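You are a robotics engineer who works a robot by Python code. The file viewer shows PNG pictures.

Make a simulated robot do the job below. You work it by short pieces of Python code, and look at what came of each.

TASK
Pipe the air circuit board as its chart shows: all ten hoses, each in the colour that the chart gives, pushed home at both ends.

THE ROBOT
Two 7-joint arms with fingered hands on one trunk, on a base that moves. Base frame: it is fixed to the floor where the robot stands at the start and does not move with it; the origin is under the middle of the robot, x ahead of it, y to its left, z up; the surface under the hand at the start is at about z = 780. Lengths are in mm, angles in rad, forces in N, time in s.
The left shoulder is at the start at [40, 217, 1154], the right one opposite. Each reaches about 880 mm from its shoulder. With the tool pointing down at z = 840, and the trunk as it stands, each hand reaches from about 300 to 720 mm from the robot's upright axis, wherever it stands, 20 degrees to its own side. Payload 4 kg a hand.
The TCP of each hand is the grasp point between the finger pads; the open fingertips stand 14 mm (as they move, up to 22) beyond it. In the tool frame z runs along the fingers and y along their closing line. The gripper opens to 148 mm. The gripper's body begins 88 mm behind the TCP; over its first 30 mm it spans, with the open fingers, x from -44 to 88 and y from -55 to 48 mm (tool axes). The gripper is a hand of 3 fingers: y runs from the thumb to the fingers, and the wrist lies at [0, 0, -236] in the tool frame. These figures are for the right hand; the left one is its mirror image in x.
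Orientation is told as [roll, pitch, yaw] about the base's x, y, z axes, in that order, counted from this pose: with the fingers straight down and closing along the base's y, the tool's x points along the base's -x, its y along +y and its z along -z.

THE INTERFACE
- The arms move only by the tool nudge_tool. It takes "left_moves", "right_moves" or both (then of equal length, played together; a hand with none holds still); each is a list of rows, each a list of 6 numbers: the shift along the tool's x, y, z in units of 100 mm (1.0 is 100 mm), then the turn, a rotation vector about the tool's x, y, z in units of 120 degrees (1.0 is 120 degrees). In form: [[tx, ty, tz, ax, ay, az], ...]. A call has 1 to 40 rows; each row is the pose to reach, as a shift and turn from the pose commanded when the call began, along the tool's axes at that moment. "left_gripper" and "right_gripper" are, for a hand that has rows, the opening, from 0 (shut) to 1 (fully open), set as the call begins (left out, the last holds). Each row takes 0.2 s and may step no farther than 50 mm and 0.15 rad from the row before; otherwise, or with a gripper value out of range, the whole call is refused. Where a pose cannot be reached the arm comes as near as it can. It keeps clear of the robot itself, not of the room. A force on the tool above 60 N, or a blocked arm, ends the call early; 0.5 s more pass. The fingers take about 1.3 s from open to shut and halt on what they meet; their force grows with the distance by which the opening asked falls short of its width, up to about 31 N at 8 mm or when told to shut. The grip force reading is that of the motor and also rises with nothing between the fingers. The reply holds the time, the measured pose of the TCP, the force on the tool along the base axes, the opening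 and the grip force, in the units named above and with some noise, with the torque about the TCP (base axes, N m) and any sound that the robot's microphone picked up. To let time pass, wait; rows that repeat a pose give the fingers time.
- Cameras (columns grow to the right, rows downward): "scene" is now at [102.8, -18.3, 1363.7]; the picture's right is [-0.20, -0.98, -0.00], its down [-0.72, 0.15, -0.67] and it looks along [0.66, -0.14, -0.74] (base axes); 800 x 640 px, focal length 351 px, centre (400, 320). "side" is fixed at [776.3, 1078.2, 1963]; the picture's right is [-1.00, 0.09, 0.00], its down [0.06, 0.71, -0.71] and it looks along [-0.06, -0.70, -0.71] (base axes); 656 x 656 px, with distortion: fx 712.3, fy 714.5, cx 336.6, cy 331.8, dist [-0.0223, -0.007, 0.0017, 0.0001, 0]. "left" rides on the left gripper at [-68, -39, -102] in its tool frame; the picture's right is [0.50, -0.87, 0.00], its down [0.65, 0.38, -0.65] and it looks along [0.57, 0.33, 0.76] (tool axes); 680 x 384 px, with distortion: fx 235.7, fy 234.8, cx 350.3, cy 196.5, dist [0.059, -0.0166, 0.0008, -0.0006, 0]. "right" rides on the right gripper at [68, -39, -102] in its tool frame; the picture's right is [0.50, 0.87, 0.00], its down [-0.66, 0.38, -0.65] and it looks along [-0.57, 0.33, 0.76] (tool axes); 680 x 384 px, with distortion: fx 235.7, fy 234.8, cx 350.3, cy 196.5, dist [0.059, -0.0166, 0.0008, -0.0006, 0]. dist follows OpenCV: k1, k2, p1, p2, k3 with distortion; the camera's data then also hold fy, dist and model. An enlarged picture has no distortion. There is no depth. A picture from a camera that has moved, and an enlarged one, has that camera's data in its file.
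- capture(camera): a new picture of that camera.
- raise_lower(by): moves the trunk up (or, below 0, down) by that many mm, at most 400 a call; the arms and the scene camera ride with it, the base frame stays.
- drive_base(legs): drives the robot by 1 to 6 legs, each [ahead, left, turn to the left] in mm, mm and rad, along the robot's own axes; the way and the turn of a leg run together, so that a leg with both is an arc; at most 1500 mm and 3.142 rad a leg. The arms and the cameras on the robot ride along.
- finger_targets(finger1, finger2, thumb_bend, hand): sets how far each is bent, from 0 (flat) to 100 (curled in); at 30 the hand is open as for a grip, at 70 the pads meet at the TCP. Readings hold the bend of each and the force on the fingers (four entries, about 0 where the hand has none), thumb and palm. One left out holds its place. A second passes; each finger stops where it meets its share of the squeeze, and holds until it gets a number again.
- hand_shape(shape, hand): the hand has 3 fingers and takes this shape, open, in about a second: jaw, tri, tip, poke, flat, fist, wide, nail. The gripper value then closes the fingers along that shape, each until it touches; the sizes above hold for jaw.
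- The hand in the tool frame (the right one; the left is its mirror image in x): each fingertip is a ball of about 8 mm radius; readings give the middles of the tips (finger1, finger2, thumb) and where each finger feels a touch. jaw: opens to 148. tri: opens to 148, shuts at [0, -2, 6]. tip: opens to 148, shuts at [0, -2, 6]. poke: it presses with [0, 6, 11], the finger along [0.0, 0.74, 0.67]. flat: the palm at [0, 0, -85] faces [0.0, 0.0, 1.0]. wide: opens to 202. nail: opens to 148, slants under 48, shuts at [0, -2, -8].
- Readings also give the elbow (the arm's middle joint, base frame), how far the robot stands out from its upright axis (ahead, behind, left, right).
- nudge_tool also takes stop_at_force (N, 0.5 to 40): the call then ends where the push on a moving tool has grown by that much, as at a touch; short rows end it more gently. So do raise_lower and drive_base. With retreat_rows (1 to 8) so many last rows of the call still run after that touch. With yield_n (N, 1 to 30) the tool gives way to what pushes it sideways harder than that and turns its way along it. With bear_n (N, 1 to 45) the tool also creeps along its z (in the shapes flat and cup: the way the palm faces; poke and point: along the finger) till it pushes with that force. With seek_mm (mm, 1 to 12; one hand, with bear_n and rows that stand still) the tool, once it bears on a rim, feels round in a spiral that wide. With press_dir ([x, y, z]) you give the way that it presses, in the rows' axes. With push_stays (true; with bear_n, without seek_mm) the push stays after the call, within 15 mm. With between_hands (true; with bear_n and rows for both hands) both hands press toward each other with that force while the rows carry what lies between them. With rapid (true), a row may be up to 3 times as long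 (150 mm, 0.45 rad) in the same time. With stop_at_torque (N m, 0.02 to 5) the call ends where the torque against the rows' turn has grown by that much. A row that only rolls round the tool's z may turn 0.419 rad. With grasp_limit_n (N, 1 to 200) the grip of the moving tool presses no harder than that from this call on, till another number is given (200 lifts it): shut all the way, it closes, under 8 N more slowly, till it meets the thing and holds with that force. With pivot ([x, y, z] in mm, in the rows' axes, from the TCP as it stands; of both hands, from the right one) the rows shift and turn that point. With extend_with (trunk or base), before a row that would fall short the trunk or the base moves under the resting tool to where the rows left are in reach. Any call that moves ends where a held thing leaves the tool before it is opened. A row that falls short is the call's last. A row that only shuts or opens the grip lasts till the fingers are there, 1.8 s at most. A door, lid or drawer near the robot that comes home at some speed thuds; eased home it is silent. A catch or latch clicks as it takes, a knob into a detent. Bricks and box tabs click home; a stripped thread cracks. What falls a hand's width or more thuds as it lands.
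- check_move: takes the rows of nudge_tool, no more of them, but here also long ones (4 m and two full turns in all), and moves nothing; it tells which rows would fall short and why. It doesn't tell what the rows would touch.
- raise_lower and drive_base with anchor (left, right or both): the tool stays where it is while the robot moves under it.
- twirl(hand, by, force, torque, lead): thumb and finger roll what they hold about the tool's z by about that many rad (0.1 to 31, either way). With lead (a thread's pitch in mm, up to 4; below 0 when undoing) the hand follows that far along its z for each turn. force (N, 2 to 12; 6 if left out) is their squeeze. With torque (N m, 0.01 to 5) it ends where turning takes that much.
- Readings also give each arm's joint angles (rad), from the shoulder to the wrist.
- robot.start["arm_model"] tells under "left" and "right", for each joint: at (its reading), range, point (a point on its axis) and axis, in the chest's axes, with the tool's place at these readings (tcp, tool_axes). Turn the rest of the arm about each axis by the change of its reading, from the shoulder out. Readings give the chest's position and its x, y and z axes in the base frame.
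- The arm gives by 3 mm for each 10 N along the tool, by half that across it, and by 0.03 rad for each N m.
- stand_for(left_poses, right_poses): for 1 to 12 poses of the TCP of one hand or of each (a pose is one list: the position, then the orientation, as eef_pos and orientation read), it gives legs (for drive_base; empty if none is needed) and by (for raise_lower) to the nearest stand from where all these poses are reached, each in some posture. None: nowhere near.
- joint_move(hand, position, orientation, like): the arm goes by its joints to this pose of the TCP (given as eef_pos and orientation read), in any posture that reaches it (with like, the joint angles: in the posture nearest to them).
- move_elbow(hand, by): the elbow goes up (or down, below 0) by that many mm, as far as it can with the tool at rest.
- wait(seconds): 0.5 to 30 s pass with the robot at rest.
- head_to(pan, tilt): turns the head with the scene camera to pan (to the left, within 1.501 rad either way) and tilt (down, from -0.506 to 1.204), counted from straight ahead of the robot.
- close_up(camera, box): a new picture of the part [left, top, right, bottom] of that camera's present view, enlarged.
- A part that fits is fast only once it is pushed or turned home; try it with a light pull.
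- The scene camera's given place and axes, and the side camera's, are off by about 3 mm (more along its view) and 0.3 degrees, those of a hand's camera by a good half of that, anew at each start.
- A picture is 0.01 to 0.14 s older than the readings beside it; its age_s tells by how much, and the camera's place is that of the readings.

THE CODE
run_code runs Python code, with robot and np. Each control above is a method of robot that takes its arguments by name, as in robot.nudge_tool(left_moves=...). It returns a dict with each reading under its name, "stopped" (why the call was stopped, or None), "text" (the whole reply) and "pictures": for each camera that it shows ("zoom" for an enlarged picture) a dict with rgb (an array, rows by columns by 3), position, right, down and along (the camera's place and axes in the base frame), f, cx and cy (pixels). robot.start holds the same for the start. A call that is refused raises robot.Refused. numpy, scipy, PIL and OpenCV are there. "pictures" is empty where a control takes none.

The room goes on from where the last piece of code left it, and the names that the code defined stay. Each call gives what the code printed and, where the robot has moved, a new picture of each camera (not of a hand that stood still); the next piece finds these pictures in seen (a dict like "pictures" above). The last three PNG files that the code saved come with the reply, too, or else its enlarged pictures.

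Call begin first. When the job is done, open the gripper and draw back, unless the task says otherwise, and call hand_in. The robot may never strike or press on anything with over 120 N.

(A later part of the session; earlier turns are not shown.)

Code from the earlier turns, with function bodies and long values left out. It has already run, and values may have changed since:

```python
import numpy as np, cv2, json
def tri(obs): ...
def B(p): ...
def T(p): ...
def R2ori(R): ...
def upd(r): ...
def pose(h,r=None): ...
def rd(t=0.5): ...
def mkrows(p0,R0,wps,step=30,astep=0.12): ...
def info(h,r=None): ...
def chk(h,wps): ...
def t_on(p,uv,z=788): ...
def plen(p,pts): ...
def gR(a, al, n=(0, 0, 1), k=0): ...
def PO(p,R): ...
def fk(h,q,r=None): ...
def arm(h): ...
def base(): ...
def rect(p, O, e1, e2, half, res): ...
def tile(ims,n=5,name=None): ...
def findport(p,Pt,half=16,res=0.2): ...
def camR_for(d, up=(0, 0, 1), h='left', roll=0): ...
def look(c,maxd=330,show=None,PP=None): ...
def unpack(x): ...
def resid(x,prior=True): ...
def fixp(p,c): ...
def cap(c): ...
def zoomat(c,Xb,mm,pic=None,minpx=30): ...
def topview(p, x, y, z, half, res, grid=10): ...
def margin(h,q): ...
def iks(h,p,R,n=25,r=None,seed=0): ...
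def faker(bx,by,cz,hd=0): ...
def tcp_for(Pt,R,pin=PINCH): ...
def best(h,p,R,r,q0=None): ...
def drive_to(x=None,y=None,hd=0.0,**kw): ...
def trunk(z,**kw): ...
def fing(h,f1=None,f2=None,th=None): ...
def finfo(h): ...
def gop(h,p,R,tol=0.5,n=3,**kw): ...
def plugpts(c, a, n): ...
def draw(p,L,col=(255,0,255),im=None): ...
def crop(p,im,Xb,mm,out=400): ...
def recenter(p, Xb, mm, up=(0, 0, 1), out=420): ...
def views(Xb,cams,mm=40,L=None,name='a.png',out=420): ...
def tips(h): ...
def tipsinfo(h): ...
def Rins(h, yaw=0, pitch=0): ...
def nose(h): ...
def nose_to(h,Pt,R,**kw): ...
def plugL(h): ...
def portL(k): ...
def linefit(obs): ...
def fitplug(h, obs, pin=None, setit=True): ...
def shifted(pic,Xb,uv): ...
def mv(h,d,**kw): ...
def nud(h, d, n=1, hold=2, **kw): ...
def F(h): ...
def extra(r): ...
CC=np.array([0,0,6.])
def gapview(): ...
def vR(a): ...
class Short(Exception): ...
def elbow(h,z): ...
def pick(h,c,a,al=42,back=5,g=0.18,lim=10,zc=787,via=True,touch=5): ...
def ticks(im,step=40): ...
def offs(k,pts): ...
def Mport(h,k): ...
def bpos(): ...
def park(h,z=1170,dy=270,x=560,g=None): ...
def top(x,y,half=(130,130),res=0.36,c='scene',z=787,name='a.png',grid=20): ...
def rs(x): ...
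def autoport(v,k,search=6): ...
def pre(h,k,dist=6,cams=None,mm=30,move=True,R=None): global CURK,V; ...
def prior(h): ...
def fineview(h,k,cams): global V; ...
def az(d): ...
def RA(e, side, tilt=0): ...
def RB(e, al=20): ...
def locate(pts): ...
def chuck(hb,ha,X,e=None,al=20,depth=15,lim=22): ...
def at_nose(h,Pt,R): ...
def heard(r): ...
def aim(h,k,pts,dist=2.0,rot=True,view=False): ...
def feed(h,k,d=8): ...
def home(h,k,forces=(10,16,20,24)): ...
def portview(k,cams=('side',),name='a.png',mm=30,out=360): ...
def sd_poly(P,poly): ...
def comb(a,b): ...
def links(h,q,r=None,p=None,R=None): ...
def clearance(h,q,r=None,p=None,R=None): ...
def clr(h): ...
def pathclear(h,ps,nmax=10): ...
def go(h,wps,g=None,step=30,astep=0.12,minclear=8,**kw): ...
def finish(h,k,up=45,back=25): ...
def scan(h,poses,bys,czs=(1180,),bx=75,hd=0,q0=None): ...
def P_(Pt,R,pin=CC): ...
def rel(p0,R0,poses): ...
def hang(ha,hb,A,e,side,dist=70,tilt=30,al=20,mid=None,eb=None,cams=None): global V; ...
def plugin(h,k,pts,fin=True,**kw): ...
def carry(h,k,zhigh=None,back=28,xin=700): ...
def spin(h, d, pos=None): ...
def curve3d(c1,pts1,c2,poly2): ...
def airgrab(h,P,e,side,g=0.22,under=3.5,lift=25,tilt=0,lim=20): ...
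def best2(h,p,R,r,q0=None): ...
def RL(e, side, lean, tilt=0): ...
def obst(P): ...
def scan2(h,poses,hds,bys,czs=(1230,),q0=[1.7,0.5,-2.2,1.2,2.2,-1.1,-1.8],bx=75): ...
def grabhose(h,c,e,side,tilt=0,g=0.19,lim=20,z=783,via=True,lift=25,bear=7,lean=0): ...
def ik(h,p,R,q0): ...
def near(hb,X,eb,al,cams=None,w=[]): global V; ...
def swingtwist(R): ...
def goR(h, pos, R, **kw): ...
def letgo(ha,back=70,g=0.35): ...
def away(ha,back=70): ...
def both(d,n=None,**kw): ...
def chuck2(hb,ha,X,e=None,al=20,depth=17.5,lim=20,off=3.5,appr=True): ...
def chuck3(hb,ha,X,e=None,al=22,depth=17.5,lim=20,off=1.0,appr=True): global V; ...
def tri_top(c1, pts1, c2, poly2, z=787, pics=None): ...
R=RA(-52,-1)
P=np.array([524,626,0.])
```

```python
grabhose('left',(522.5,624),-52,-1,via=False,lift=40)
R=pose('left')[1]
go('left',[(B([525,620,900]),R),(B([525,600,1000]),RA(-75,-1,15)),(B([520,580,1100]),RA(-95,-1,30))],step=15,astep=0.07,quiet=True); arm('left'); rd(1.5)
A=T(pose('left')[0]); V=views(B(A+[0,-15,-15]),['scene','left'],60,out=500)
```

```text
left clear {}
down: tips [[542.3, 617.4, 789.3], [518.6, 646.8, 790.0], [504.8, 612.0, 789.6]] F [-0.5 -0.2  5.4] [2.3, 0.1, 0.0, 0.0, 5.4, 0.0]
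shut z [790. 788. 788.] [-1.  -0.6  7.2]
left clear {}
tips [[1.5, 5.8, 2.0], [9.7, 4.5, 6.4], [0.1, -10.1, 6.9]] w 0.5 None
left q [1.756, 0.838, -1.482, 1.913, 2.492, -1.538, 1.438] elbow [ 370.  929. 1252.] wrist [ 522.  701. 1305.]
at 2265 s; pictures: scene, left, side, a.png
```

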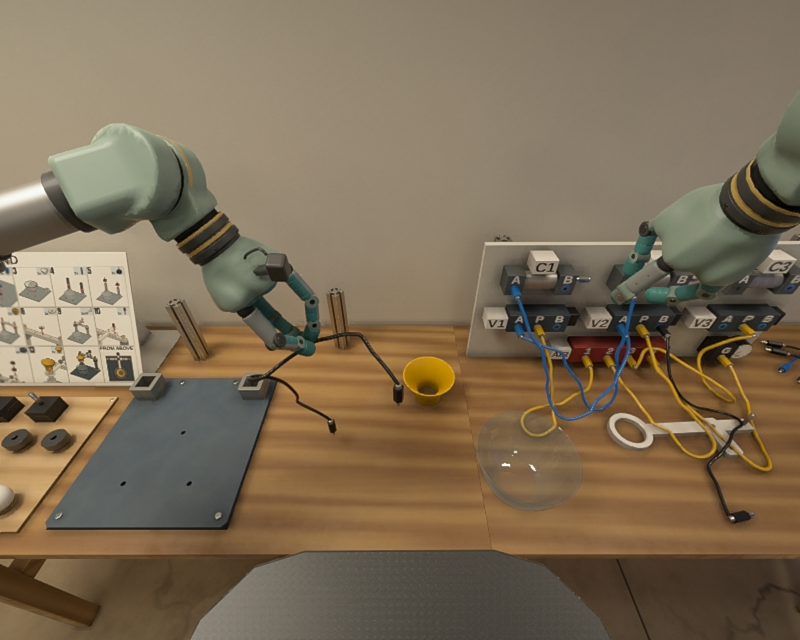

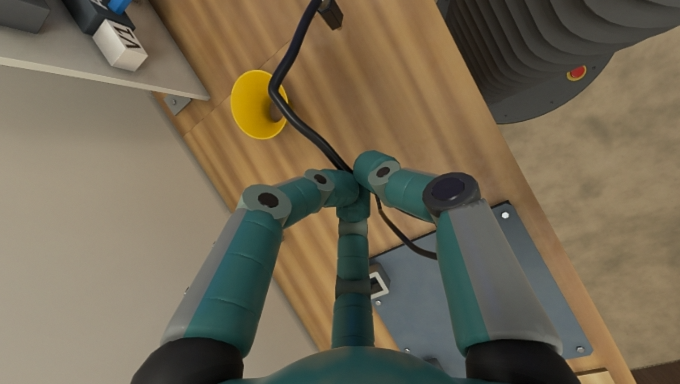

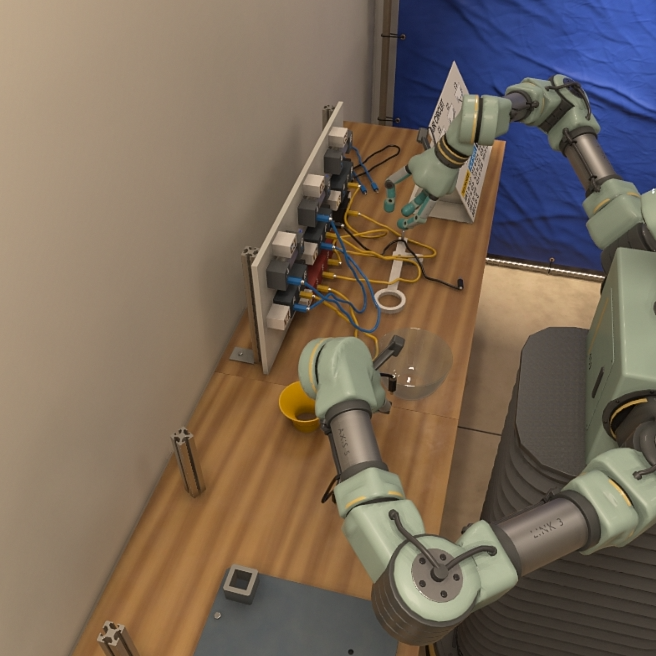

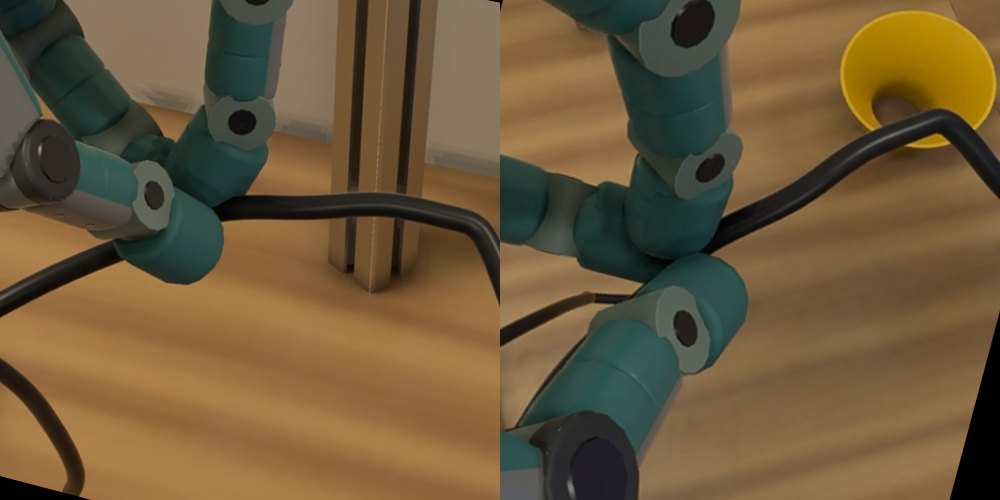

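```python
s=cap('scene'); sd=cap('side')
X,res=tri([(s,(398,385)),(sd,(392,375))]); X=T(X); print(X,res)
e=-100
goR('right',X+az(e)*140+[0,0,50],RB(e,22),g=0.4)
near('right',X,e,22,cams=['right','scene','side'])
```

```text
[ 490.64  459.59 1042.89] [2.7, 2.7]
right q [2.023, 0.693, -1.89, 2.18, 2.155, -1.147, 0.328] elbow [ 388.   34. 1324.] wrist [ 461.  299. 1274.]
at 2272 s; pictures: scene, right, side, a.png
```

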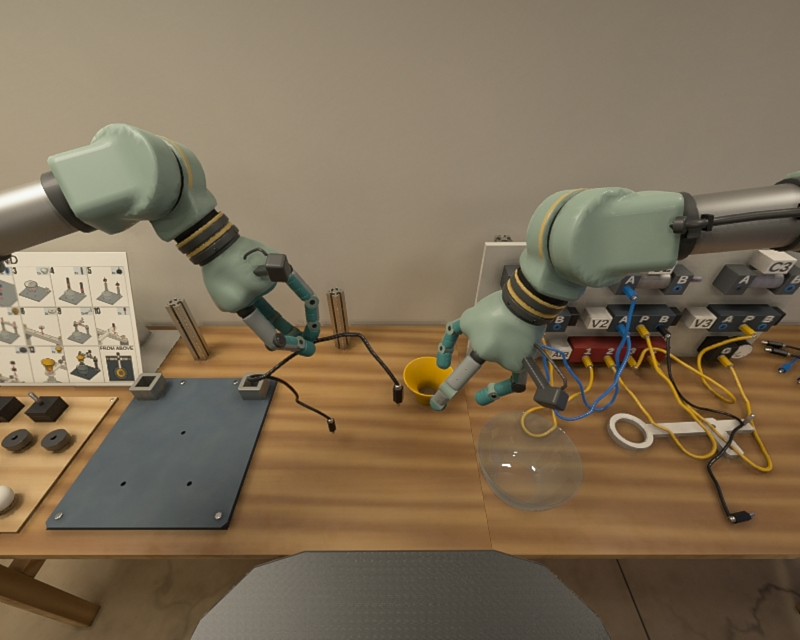

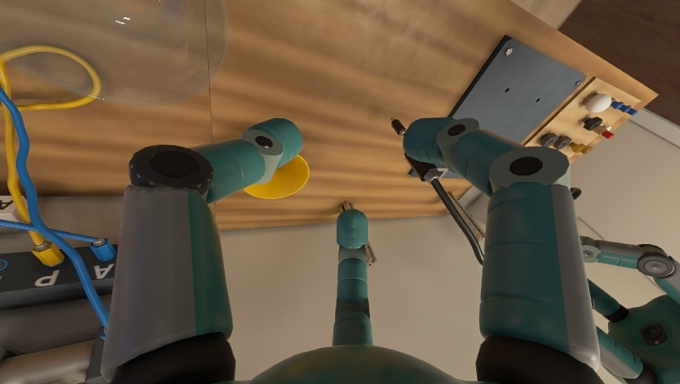

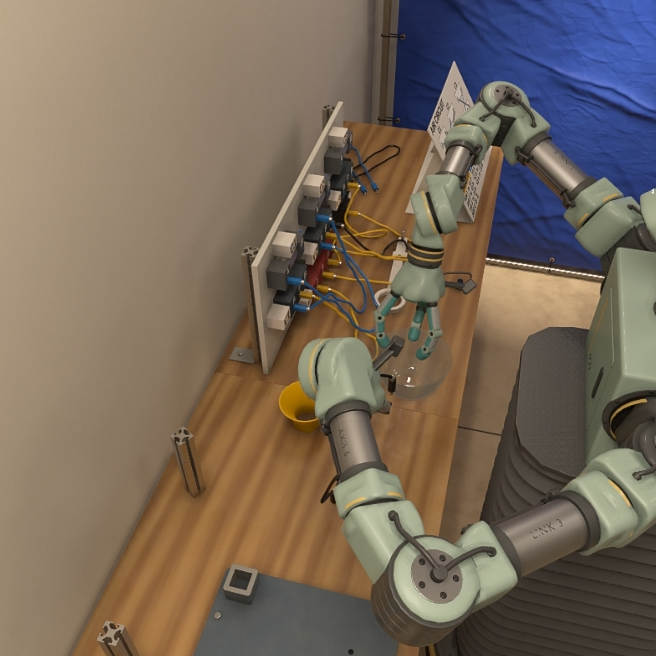

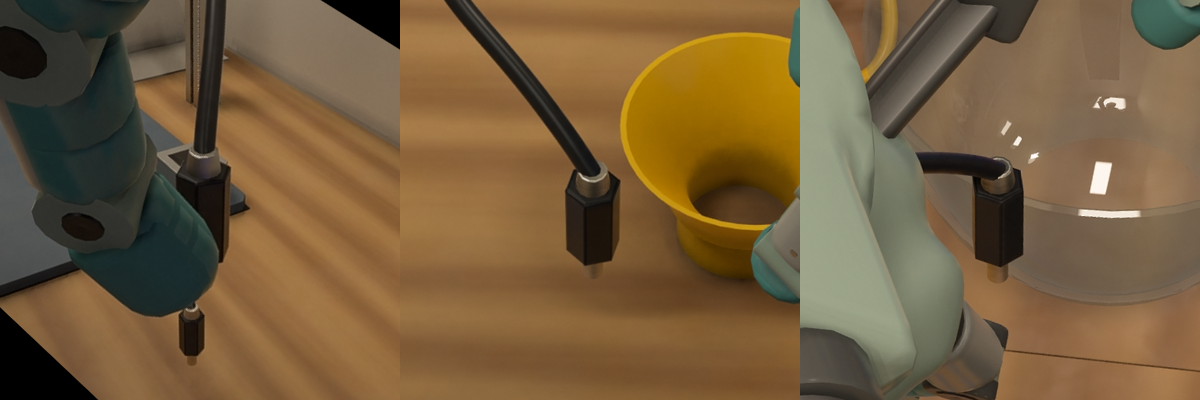

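```python
X=locate({'right':[((204,151),0)],'scene':[((192,172),0),((192,275),45.5)],'side':[((197,168),0),((198,277),45.5)]})
K=T(tri([(V['scene'],(60,3)),(V['right'],(212,30))])[0]); print(K, np.degrees(np.arctan2(*(X-K)[1::-1])))
chuck3('right','left',X,e=-122)
```

```text
ferrule top [ 490.82  461.08 1041.41] res 1.7
[ 523.86  499.04 1062.54] -131.03386316449627
hose azimuth -122 dist 122.0 dz -59.0
right bend [68.0, 68.0, 67.0] tips [[10.8, 5.3, 6.6], [-10.4, 4.5, 4.7], [0.4, -14.1, 5.7]] ff [5.8, 6.0, 0.0, 0.0, 4.1, 0.1] gf 8.1 [('right_touch', [[6.7, 1.8, 5.3], [-5.5, 1.7, 5.3], [-0.5, -7.9, 7.5]])]
right bend [68.0, 69.0, 67.0] tips [[10.7, 4.9, 5.1], [-10.4, 4.5, 4.7], [0.1, -11.8, 5.0]] ff [17.9, 17.8, 0.0, 0.0, 17.2, 0.1] gf 19.9 [('right_touch', [[7.6, 2.9, 5.7], [-4.9, 2.7, 4.6], [0.4, -7.3, 6.5]])]
at 2282 s; pictures: scene, right, side, a.png
```

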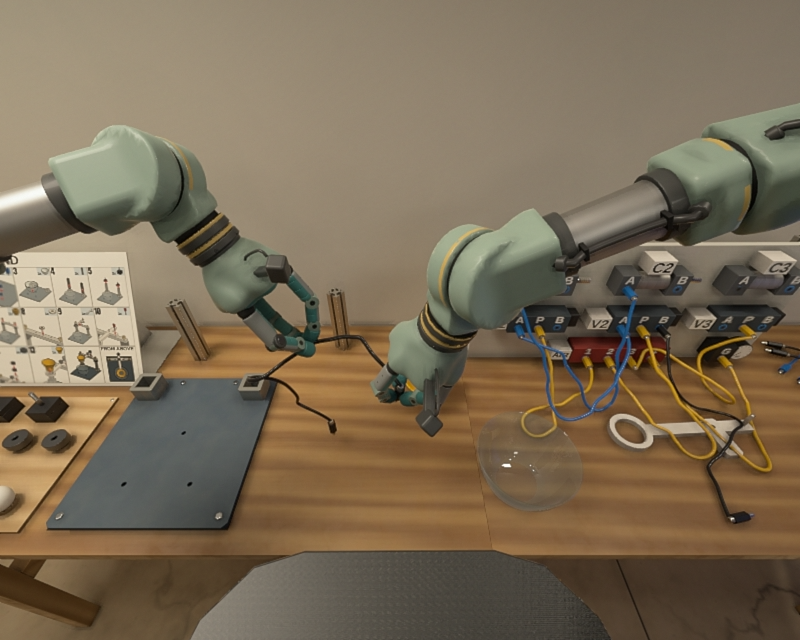

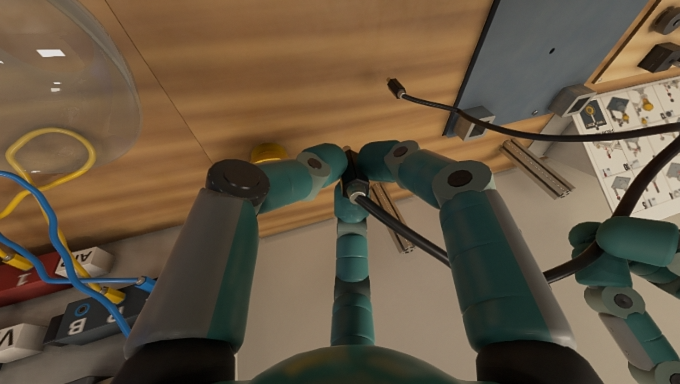

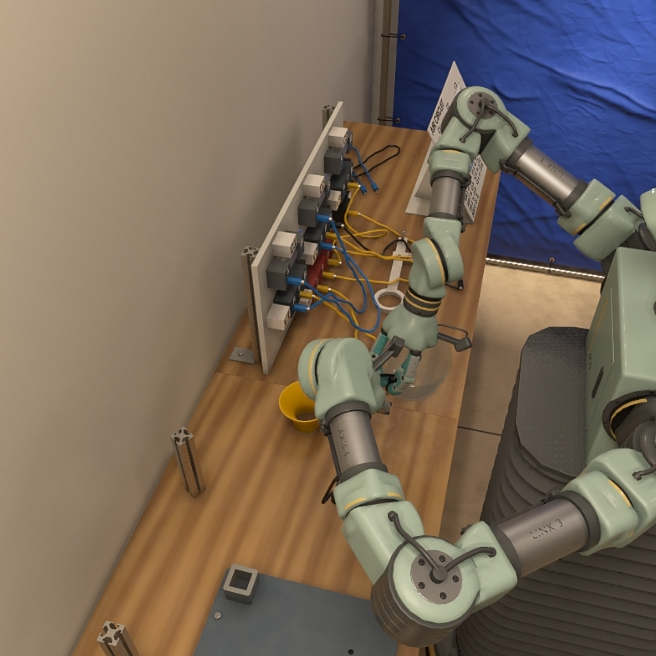

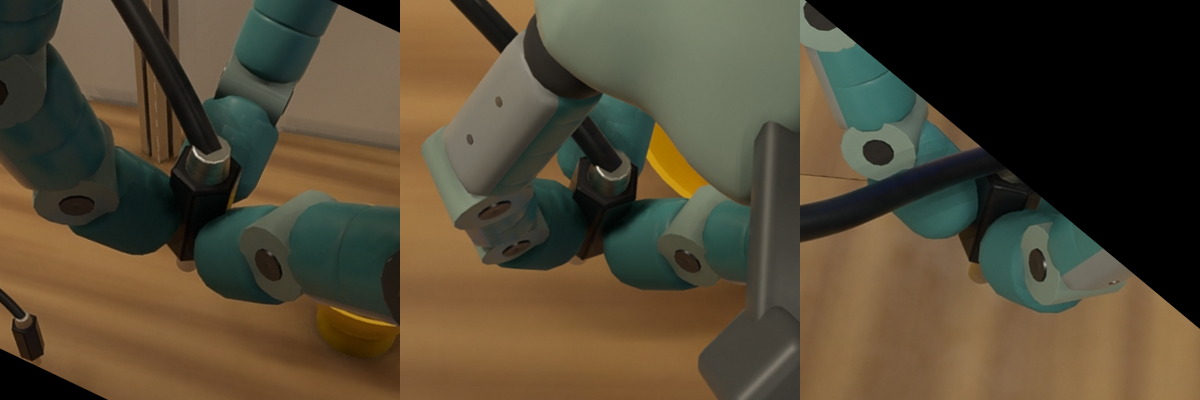

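```python
fitplug('right',[(V['right'],(211,150),46),(V['right'],(187,265),0.4),(V['scene'],(211,166),46),(V['left'],(179,276),0.4)])
Fp,res=tri([(seen['scene'],(334,433)),(seen['right'],(390,79))]); print(T(Fp),res)
trunk(1330); rd(1)
Fp=T(Fp)+[0,0,1330-1207]; V=views(B(Fp),['scene','right'],120,out=400); info('left'); info('right')
```

```text
nose [-0.74 -3.48 32.18] ax [-0.05 -0.13  0.99] world [495.8  466.64 997.91] [ 0.17  0.18 -0.97] res 0.35
[550.63 585.34 824.03] [1.8, 1.8]
left T [ 518.1  580.1 1226.2] z [-0.04 -0.5  -0.86] y [ 1.   -0.08  0.  ] F [ 0.4  0.3 -0.6] w 0.4 gf 19.9 stop None
right T [ 491.5  461.1 1154.8] z [ 0.2   0.31 -0.93] y [0.49 0.79 0.37] F [ 0.5 -0.   0.7] w 10.5 gf 20.6 stop None
at 2286 s; pictures: scene, right, left, side, a.png
```

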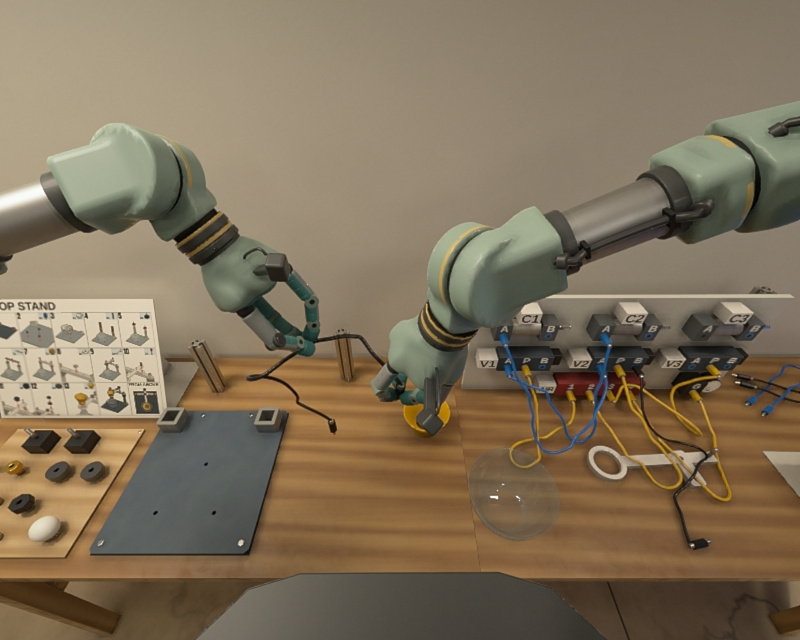

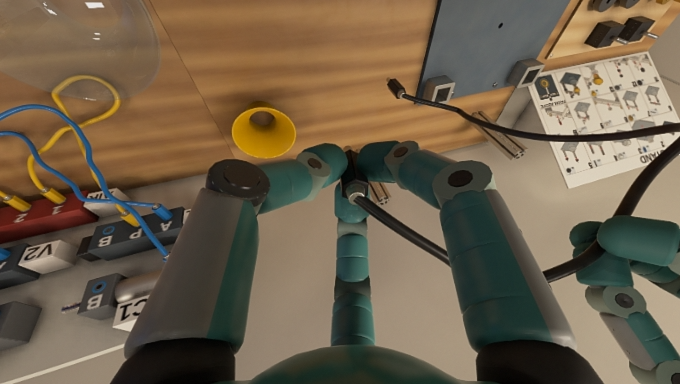

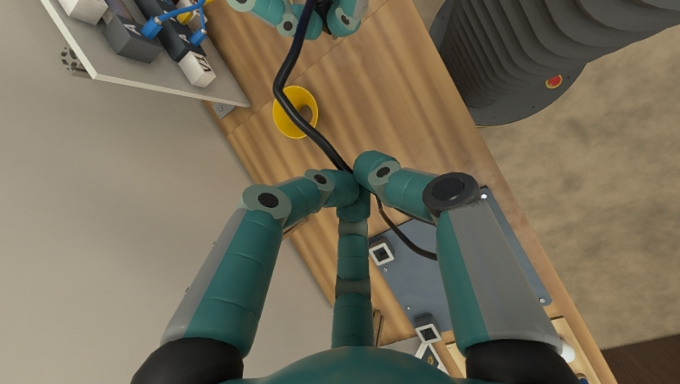

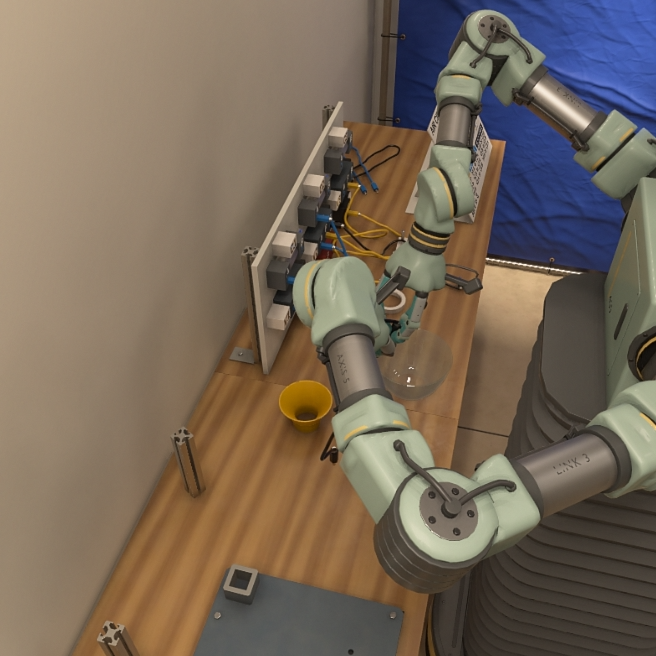

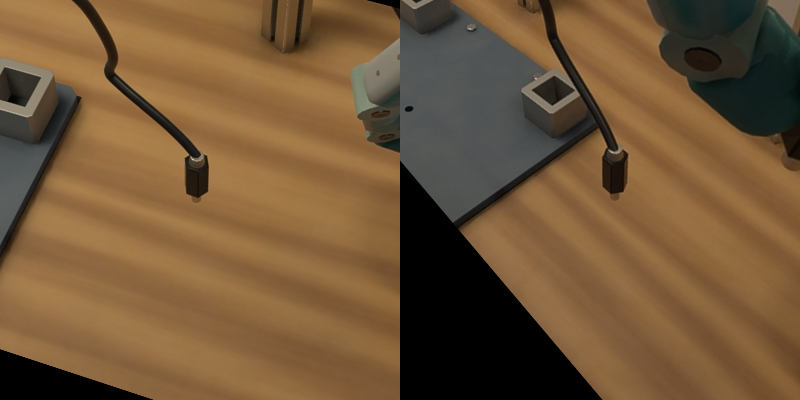

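```python
drive_to(75,160); drive_to(75,-110); rd(1.5)
both([-50,0,0]); trunk(1205); both([0,0,-35]); rd(1)
info('left'); info('right'); finfo('right')
```

```text
base [ 74.7 159.6] 0.001 chest z 1327.7
base [  72.6 -106.1] 0.007 chest z 1327.1
left T [ 476.2   13.8 1069.9] z [-0.04 -0.5  -0.86] y [ 1.   -0.09  0.  ] F [-0.7 -0.1 -1. ] w 0.4 gf 19.9 stop None
right T [ 447.7 -104.8  997.1] z [ 0.2   0.31 -0.93] y [0.49 0.79 0.37] F [-0.   0.9 -0.3] w 10.1 gf 20.1 stop None
right bend [69.0, 69.0, 67.0] tips [[10.8, 4.6, 6.2], [-9.2, 5.6, 5.0], [0.5, -12.9, 6.3]] ff [18.8, 18.9, 0.0, 0.0, 16.4, 0.2] gf 20.1 [('right_touch', [[5.5, 4.0, 5.4], [-5.4, 3.2, 5.0], [-0.1, -8.1, 6.2]])]
at 2302 s; pictures: scene, right, left, side
```

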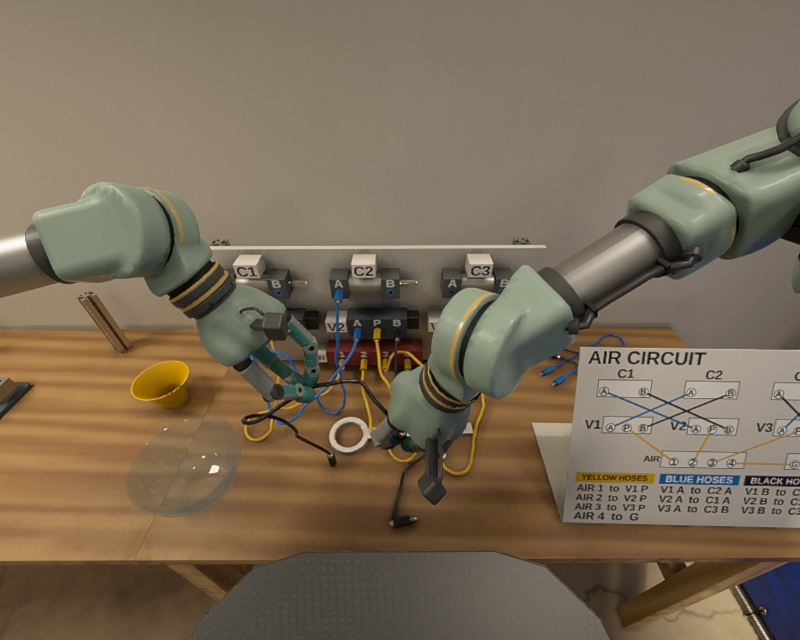

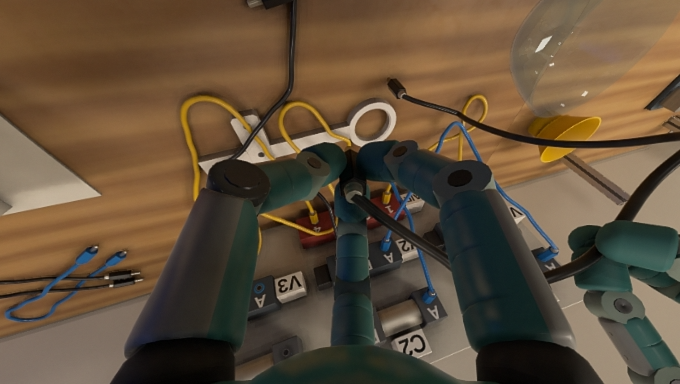

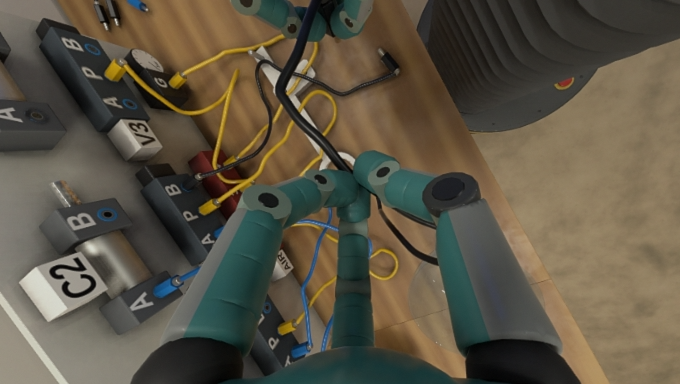

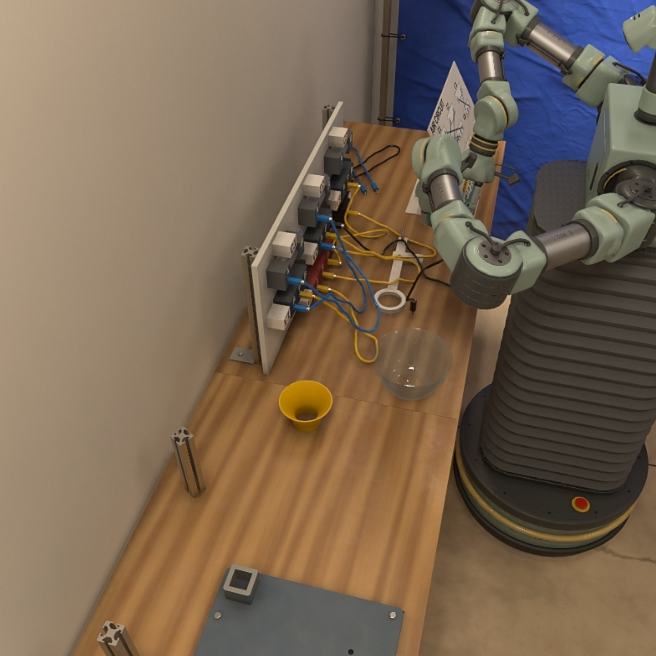

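```python
both([-15,0,-30]); rd(0.5)
nud('left',[0,0,0],hold=5,left_gripper=0.35); away('left')
go('left',[(B([470,380,1180]),pose('left')[1])],quiet=True)
h='right';k='C2B'
p,R=pose(h); go(h,[(B([520,-100,1060]),R)],step=15,quiet=True)
drive_to(75,-50,anchor='right')
carry(h,k); finfo(h); pre(h,k,6,cams=[h,'side'])
```

```text
base [ 81.9 -50.1] 0.002 chest z 1205.9
right q [1.641, 0.168, -2.217, 1.974, 0.867, -2.201, -0.131] elbow [ 485. -297. 1215.] wrist [ 451.  -74. 1051.]
right clear {}
right bend [68.0, 69.0, 67.0] tips [[10.8, 5.3, 5.4], [-9.5, 6.5, 5.1], [0.1, -11.7, 4.4]] ff [19.1, 18.7, 0.0, 0.1, 18.6, 0.0] gf 19.9 [('right_touch', [[6.2, 3.0, 5.5], [-4.4, 4.2, 5.0], [-0.7, -6.3, 4.8]])]
right port shift [4. 8.] 0.77 right port [313. 188.] nose [303. 203.] crimp [120. 339.]
side port [ 52. 218.] nose [101. 220.] crimp [457. 270.]
at 2328 s; pictures: scene, right, left, side, a.png
```

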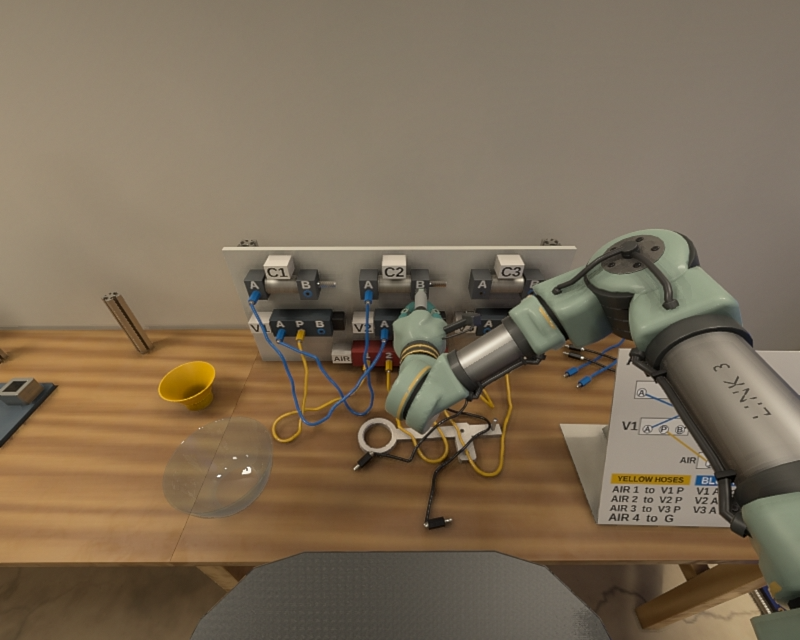

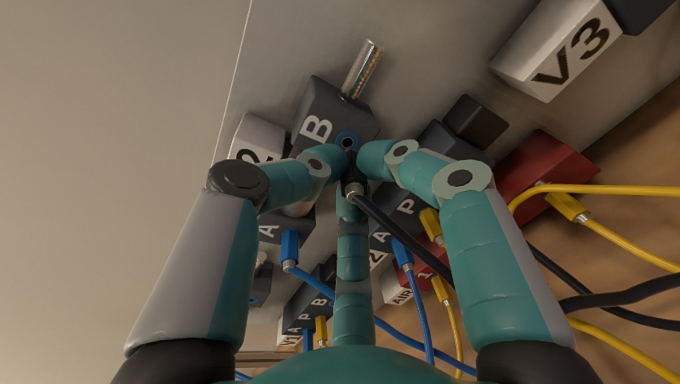

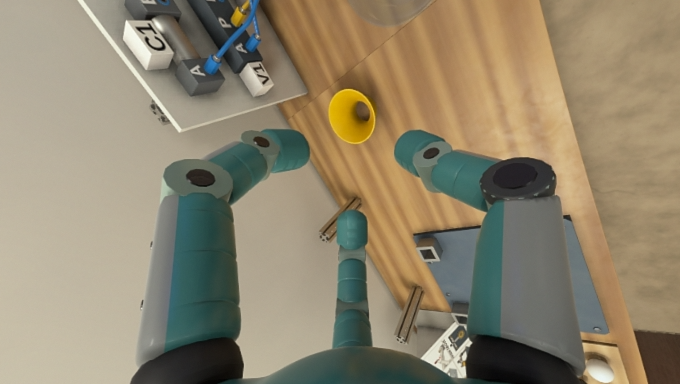

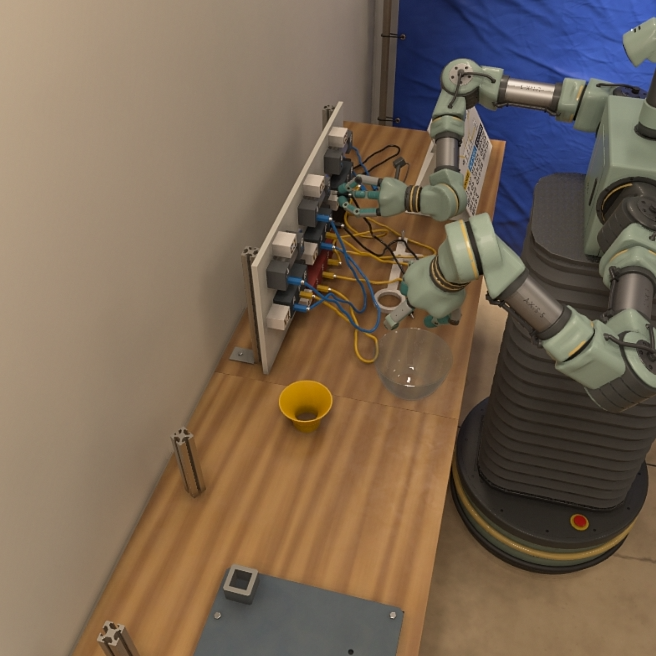

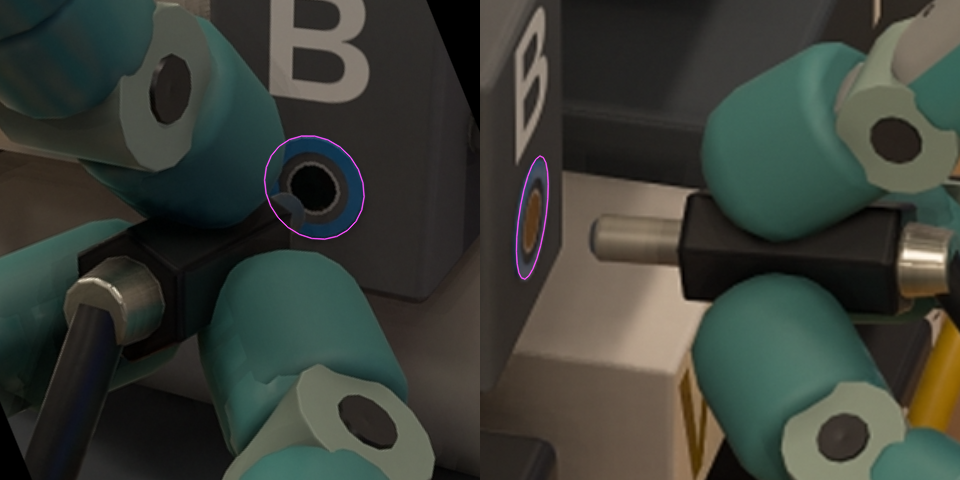

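```python
ok=plugin(h,k,{h:[((285,212),0.4),((95,311),46)],'side':[((116,237),0.4),((203,243),12),((467,263),46)]})
if ok: portview(k,('side',h))
```

```text
nose [-2.38 -2.26 30.44] ax [-0.04 -0.04  1.  ] world [ 739.51  -85.52 1015.26] [ 1.   -0.01 -0.09] res 0.31
tool z [ 1.   -0.04 -0.04]
right clear {}
feed [ 6.1 -0.5  1.7] F [-3.4 -0.8  0.3] None []
10 [ 5.7 -1.2  0. ] [-5.8 -1.4  0.2] [ 0.03  0.   -0.05] None []
16 [11.4 -1.7  0.9] [-11.3  -1.2   0.3] [0.02 0.03 0.01] None ['heard: snap']
snap True
pull [ 5.8  0.8 -1.4]
held True F after [-0.2  0.2  0.1]
at 2343 s; pictures: scene, right, side, a.png
```

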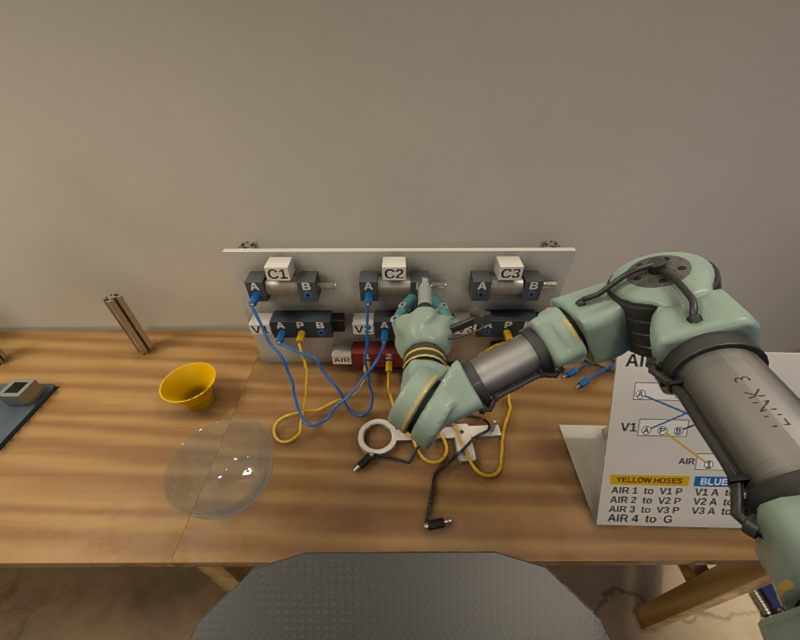

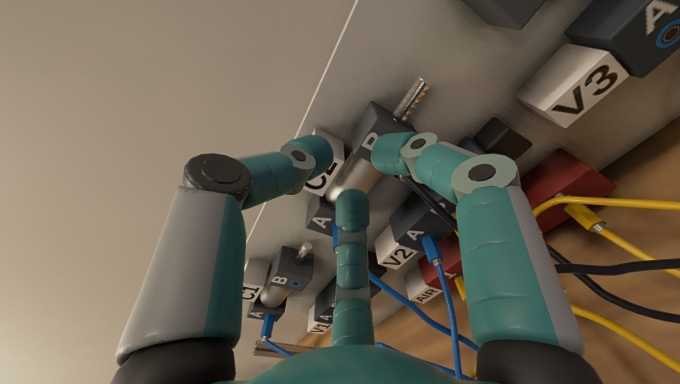

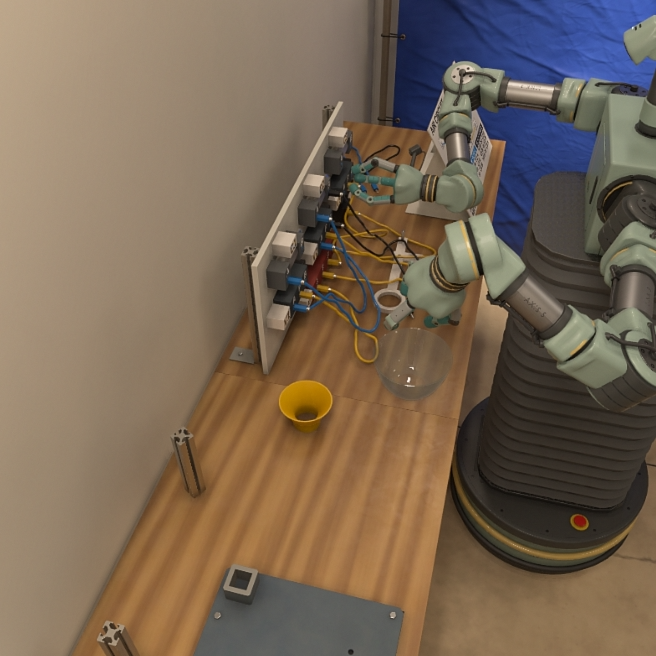

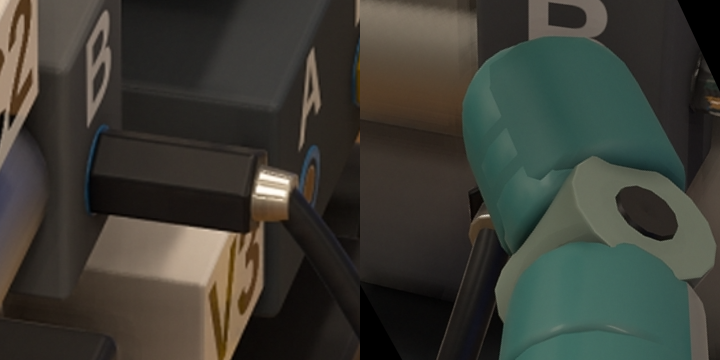

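```python
park('right',z=1190,dy=290,x=540)
go('left',[(B([420,430,1250]),pose('left')[1])],quiet=True); rd()
top(540,-80,half=(170,150),res=0.35,name='a.png')
V=views(B([600,-90,860]),['scene','side'],200,out=640,name='b.png')
```

```text
Traceback (most recent call last):
  File "code275", line 3, in <module>
    go('left',[(B([420,430,1250]),pose('left')[1])],quiet=True); rd()
    ~~^^^^^^^^^^^^^^^^^^^^^^^^^^^^^^^^^^^^^^^^^^^^^^^^^^^^^^^^^
  File "code77", line 41, in go
    return _go(h,wps,g=g,step=step,astep=astep,**kw)
  File "code46", line 7, in go
    if 'every row is in reach' not in t: raise Short(t.split('\n')[0])
                                         ^^^^^^^^^^^^^^^^^^^^^^^^^^^^^
Short: left hand would fall short: row 2, 3 (row 2: joint 5 at its end (1 is at the shoulder); short by 7.0 mm and 0.0 rad; another posture of the arm reaches the last pose; with extend_with the robot looks for a place from which the rows are in reach)
at 2346 s; pictures: scene, right, side
```

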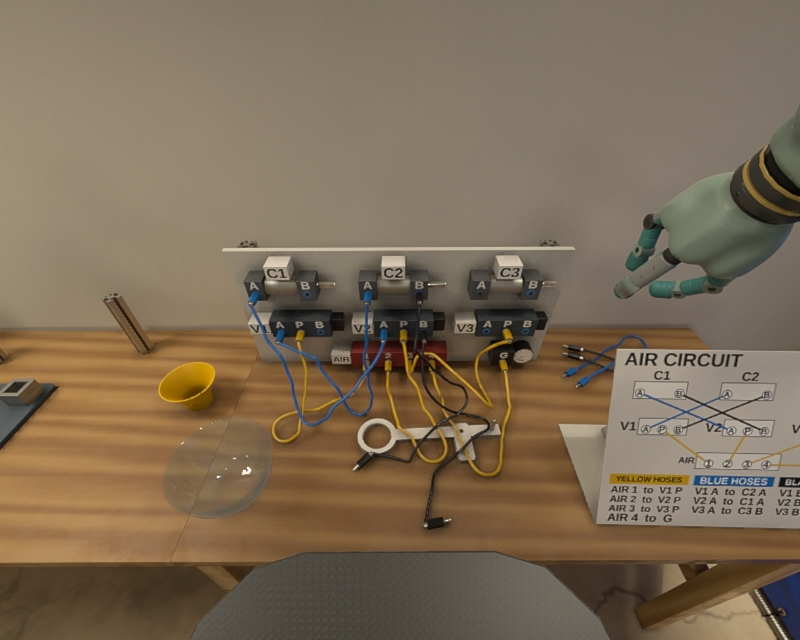

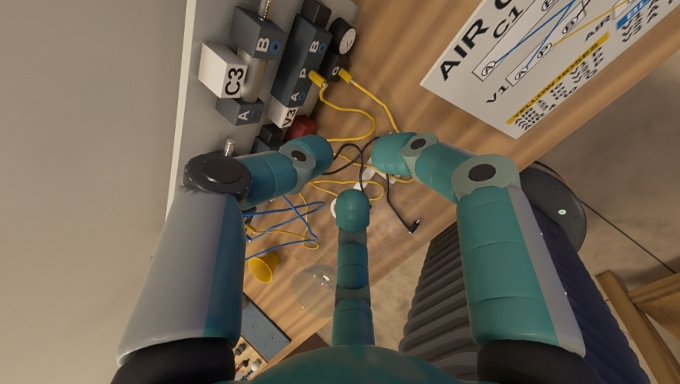

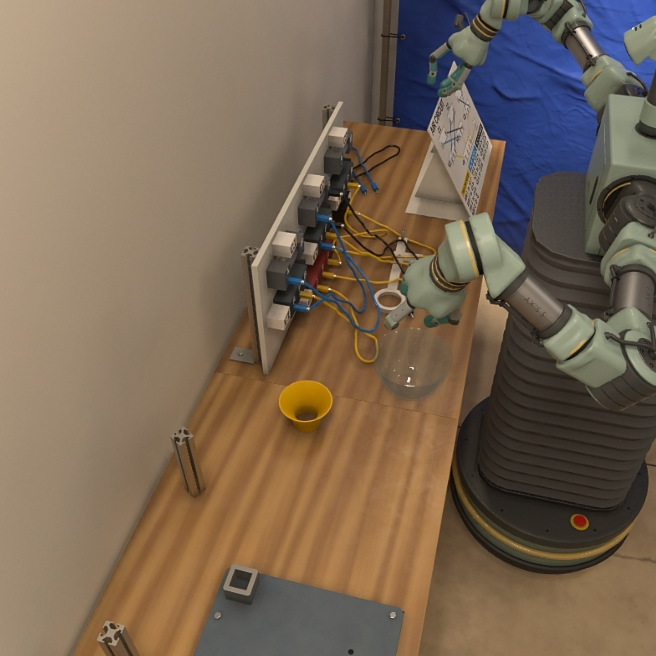

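```python
go('left',[(B([450,520,1120]),pose('left')[1])],quiet=True); rd()
top(540,-80,half=(170,150),res=0.35,name='a.png')
V=views(B([600,-90,860]),['scene','side'],200,out=640,name='b.png')
```

```text
at 2348 s; pictures: scene, left, side, a.png, b.png
```

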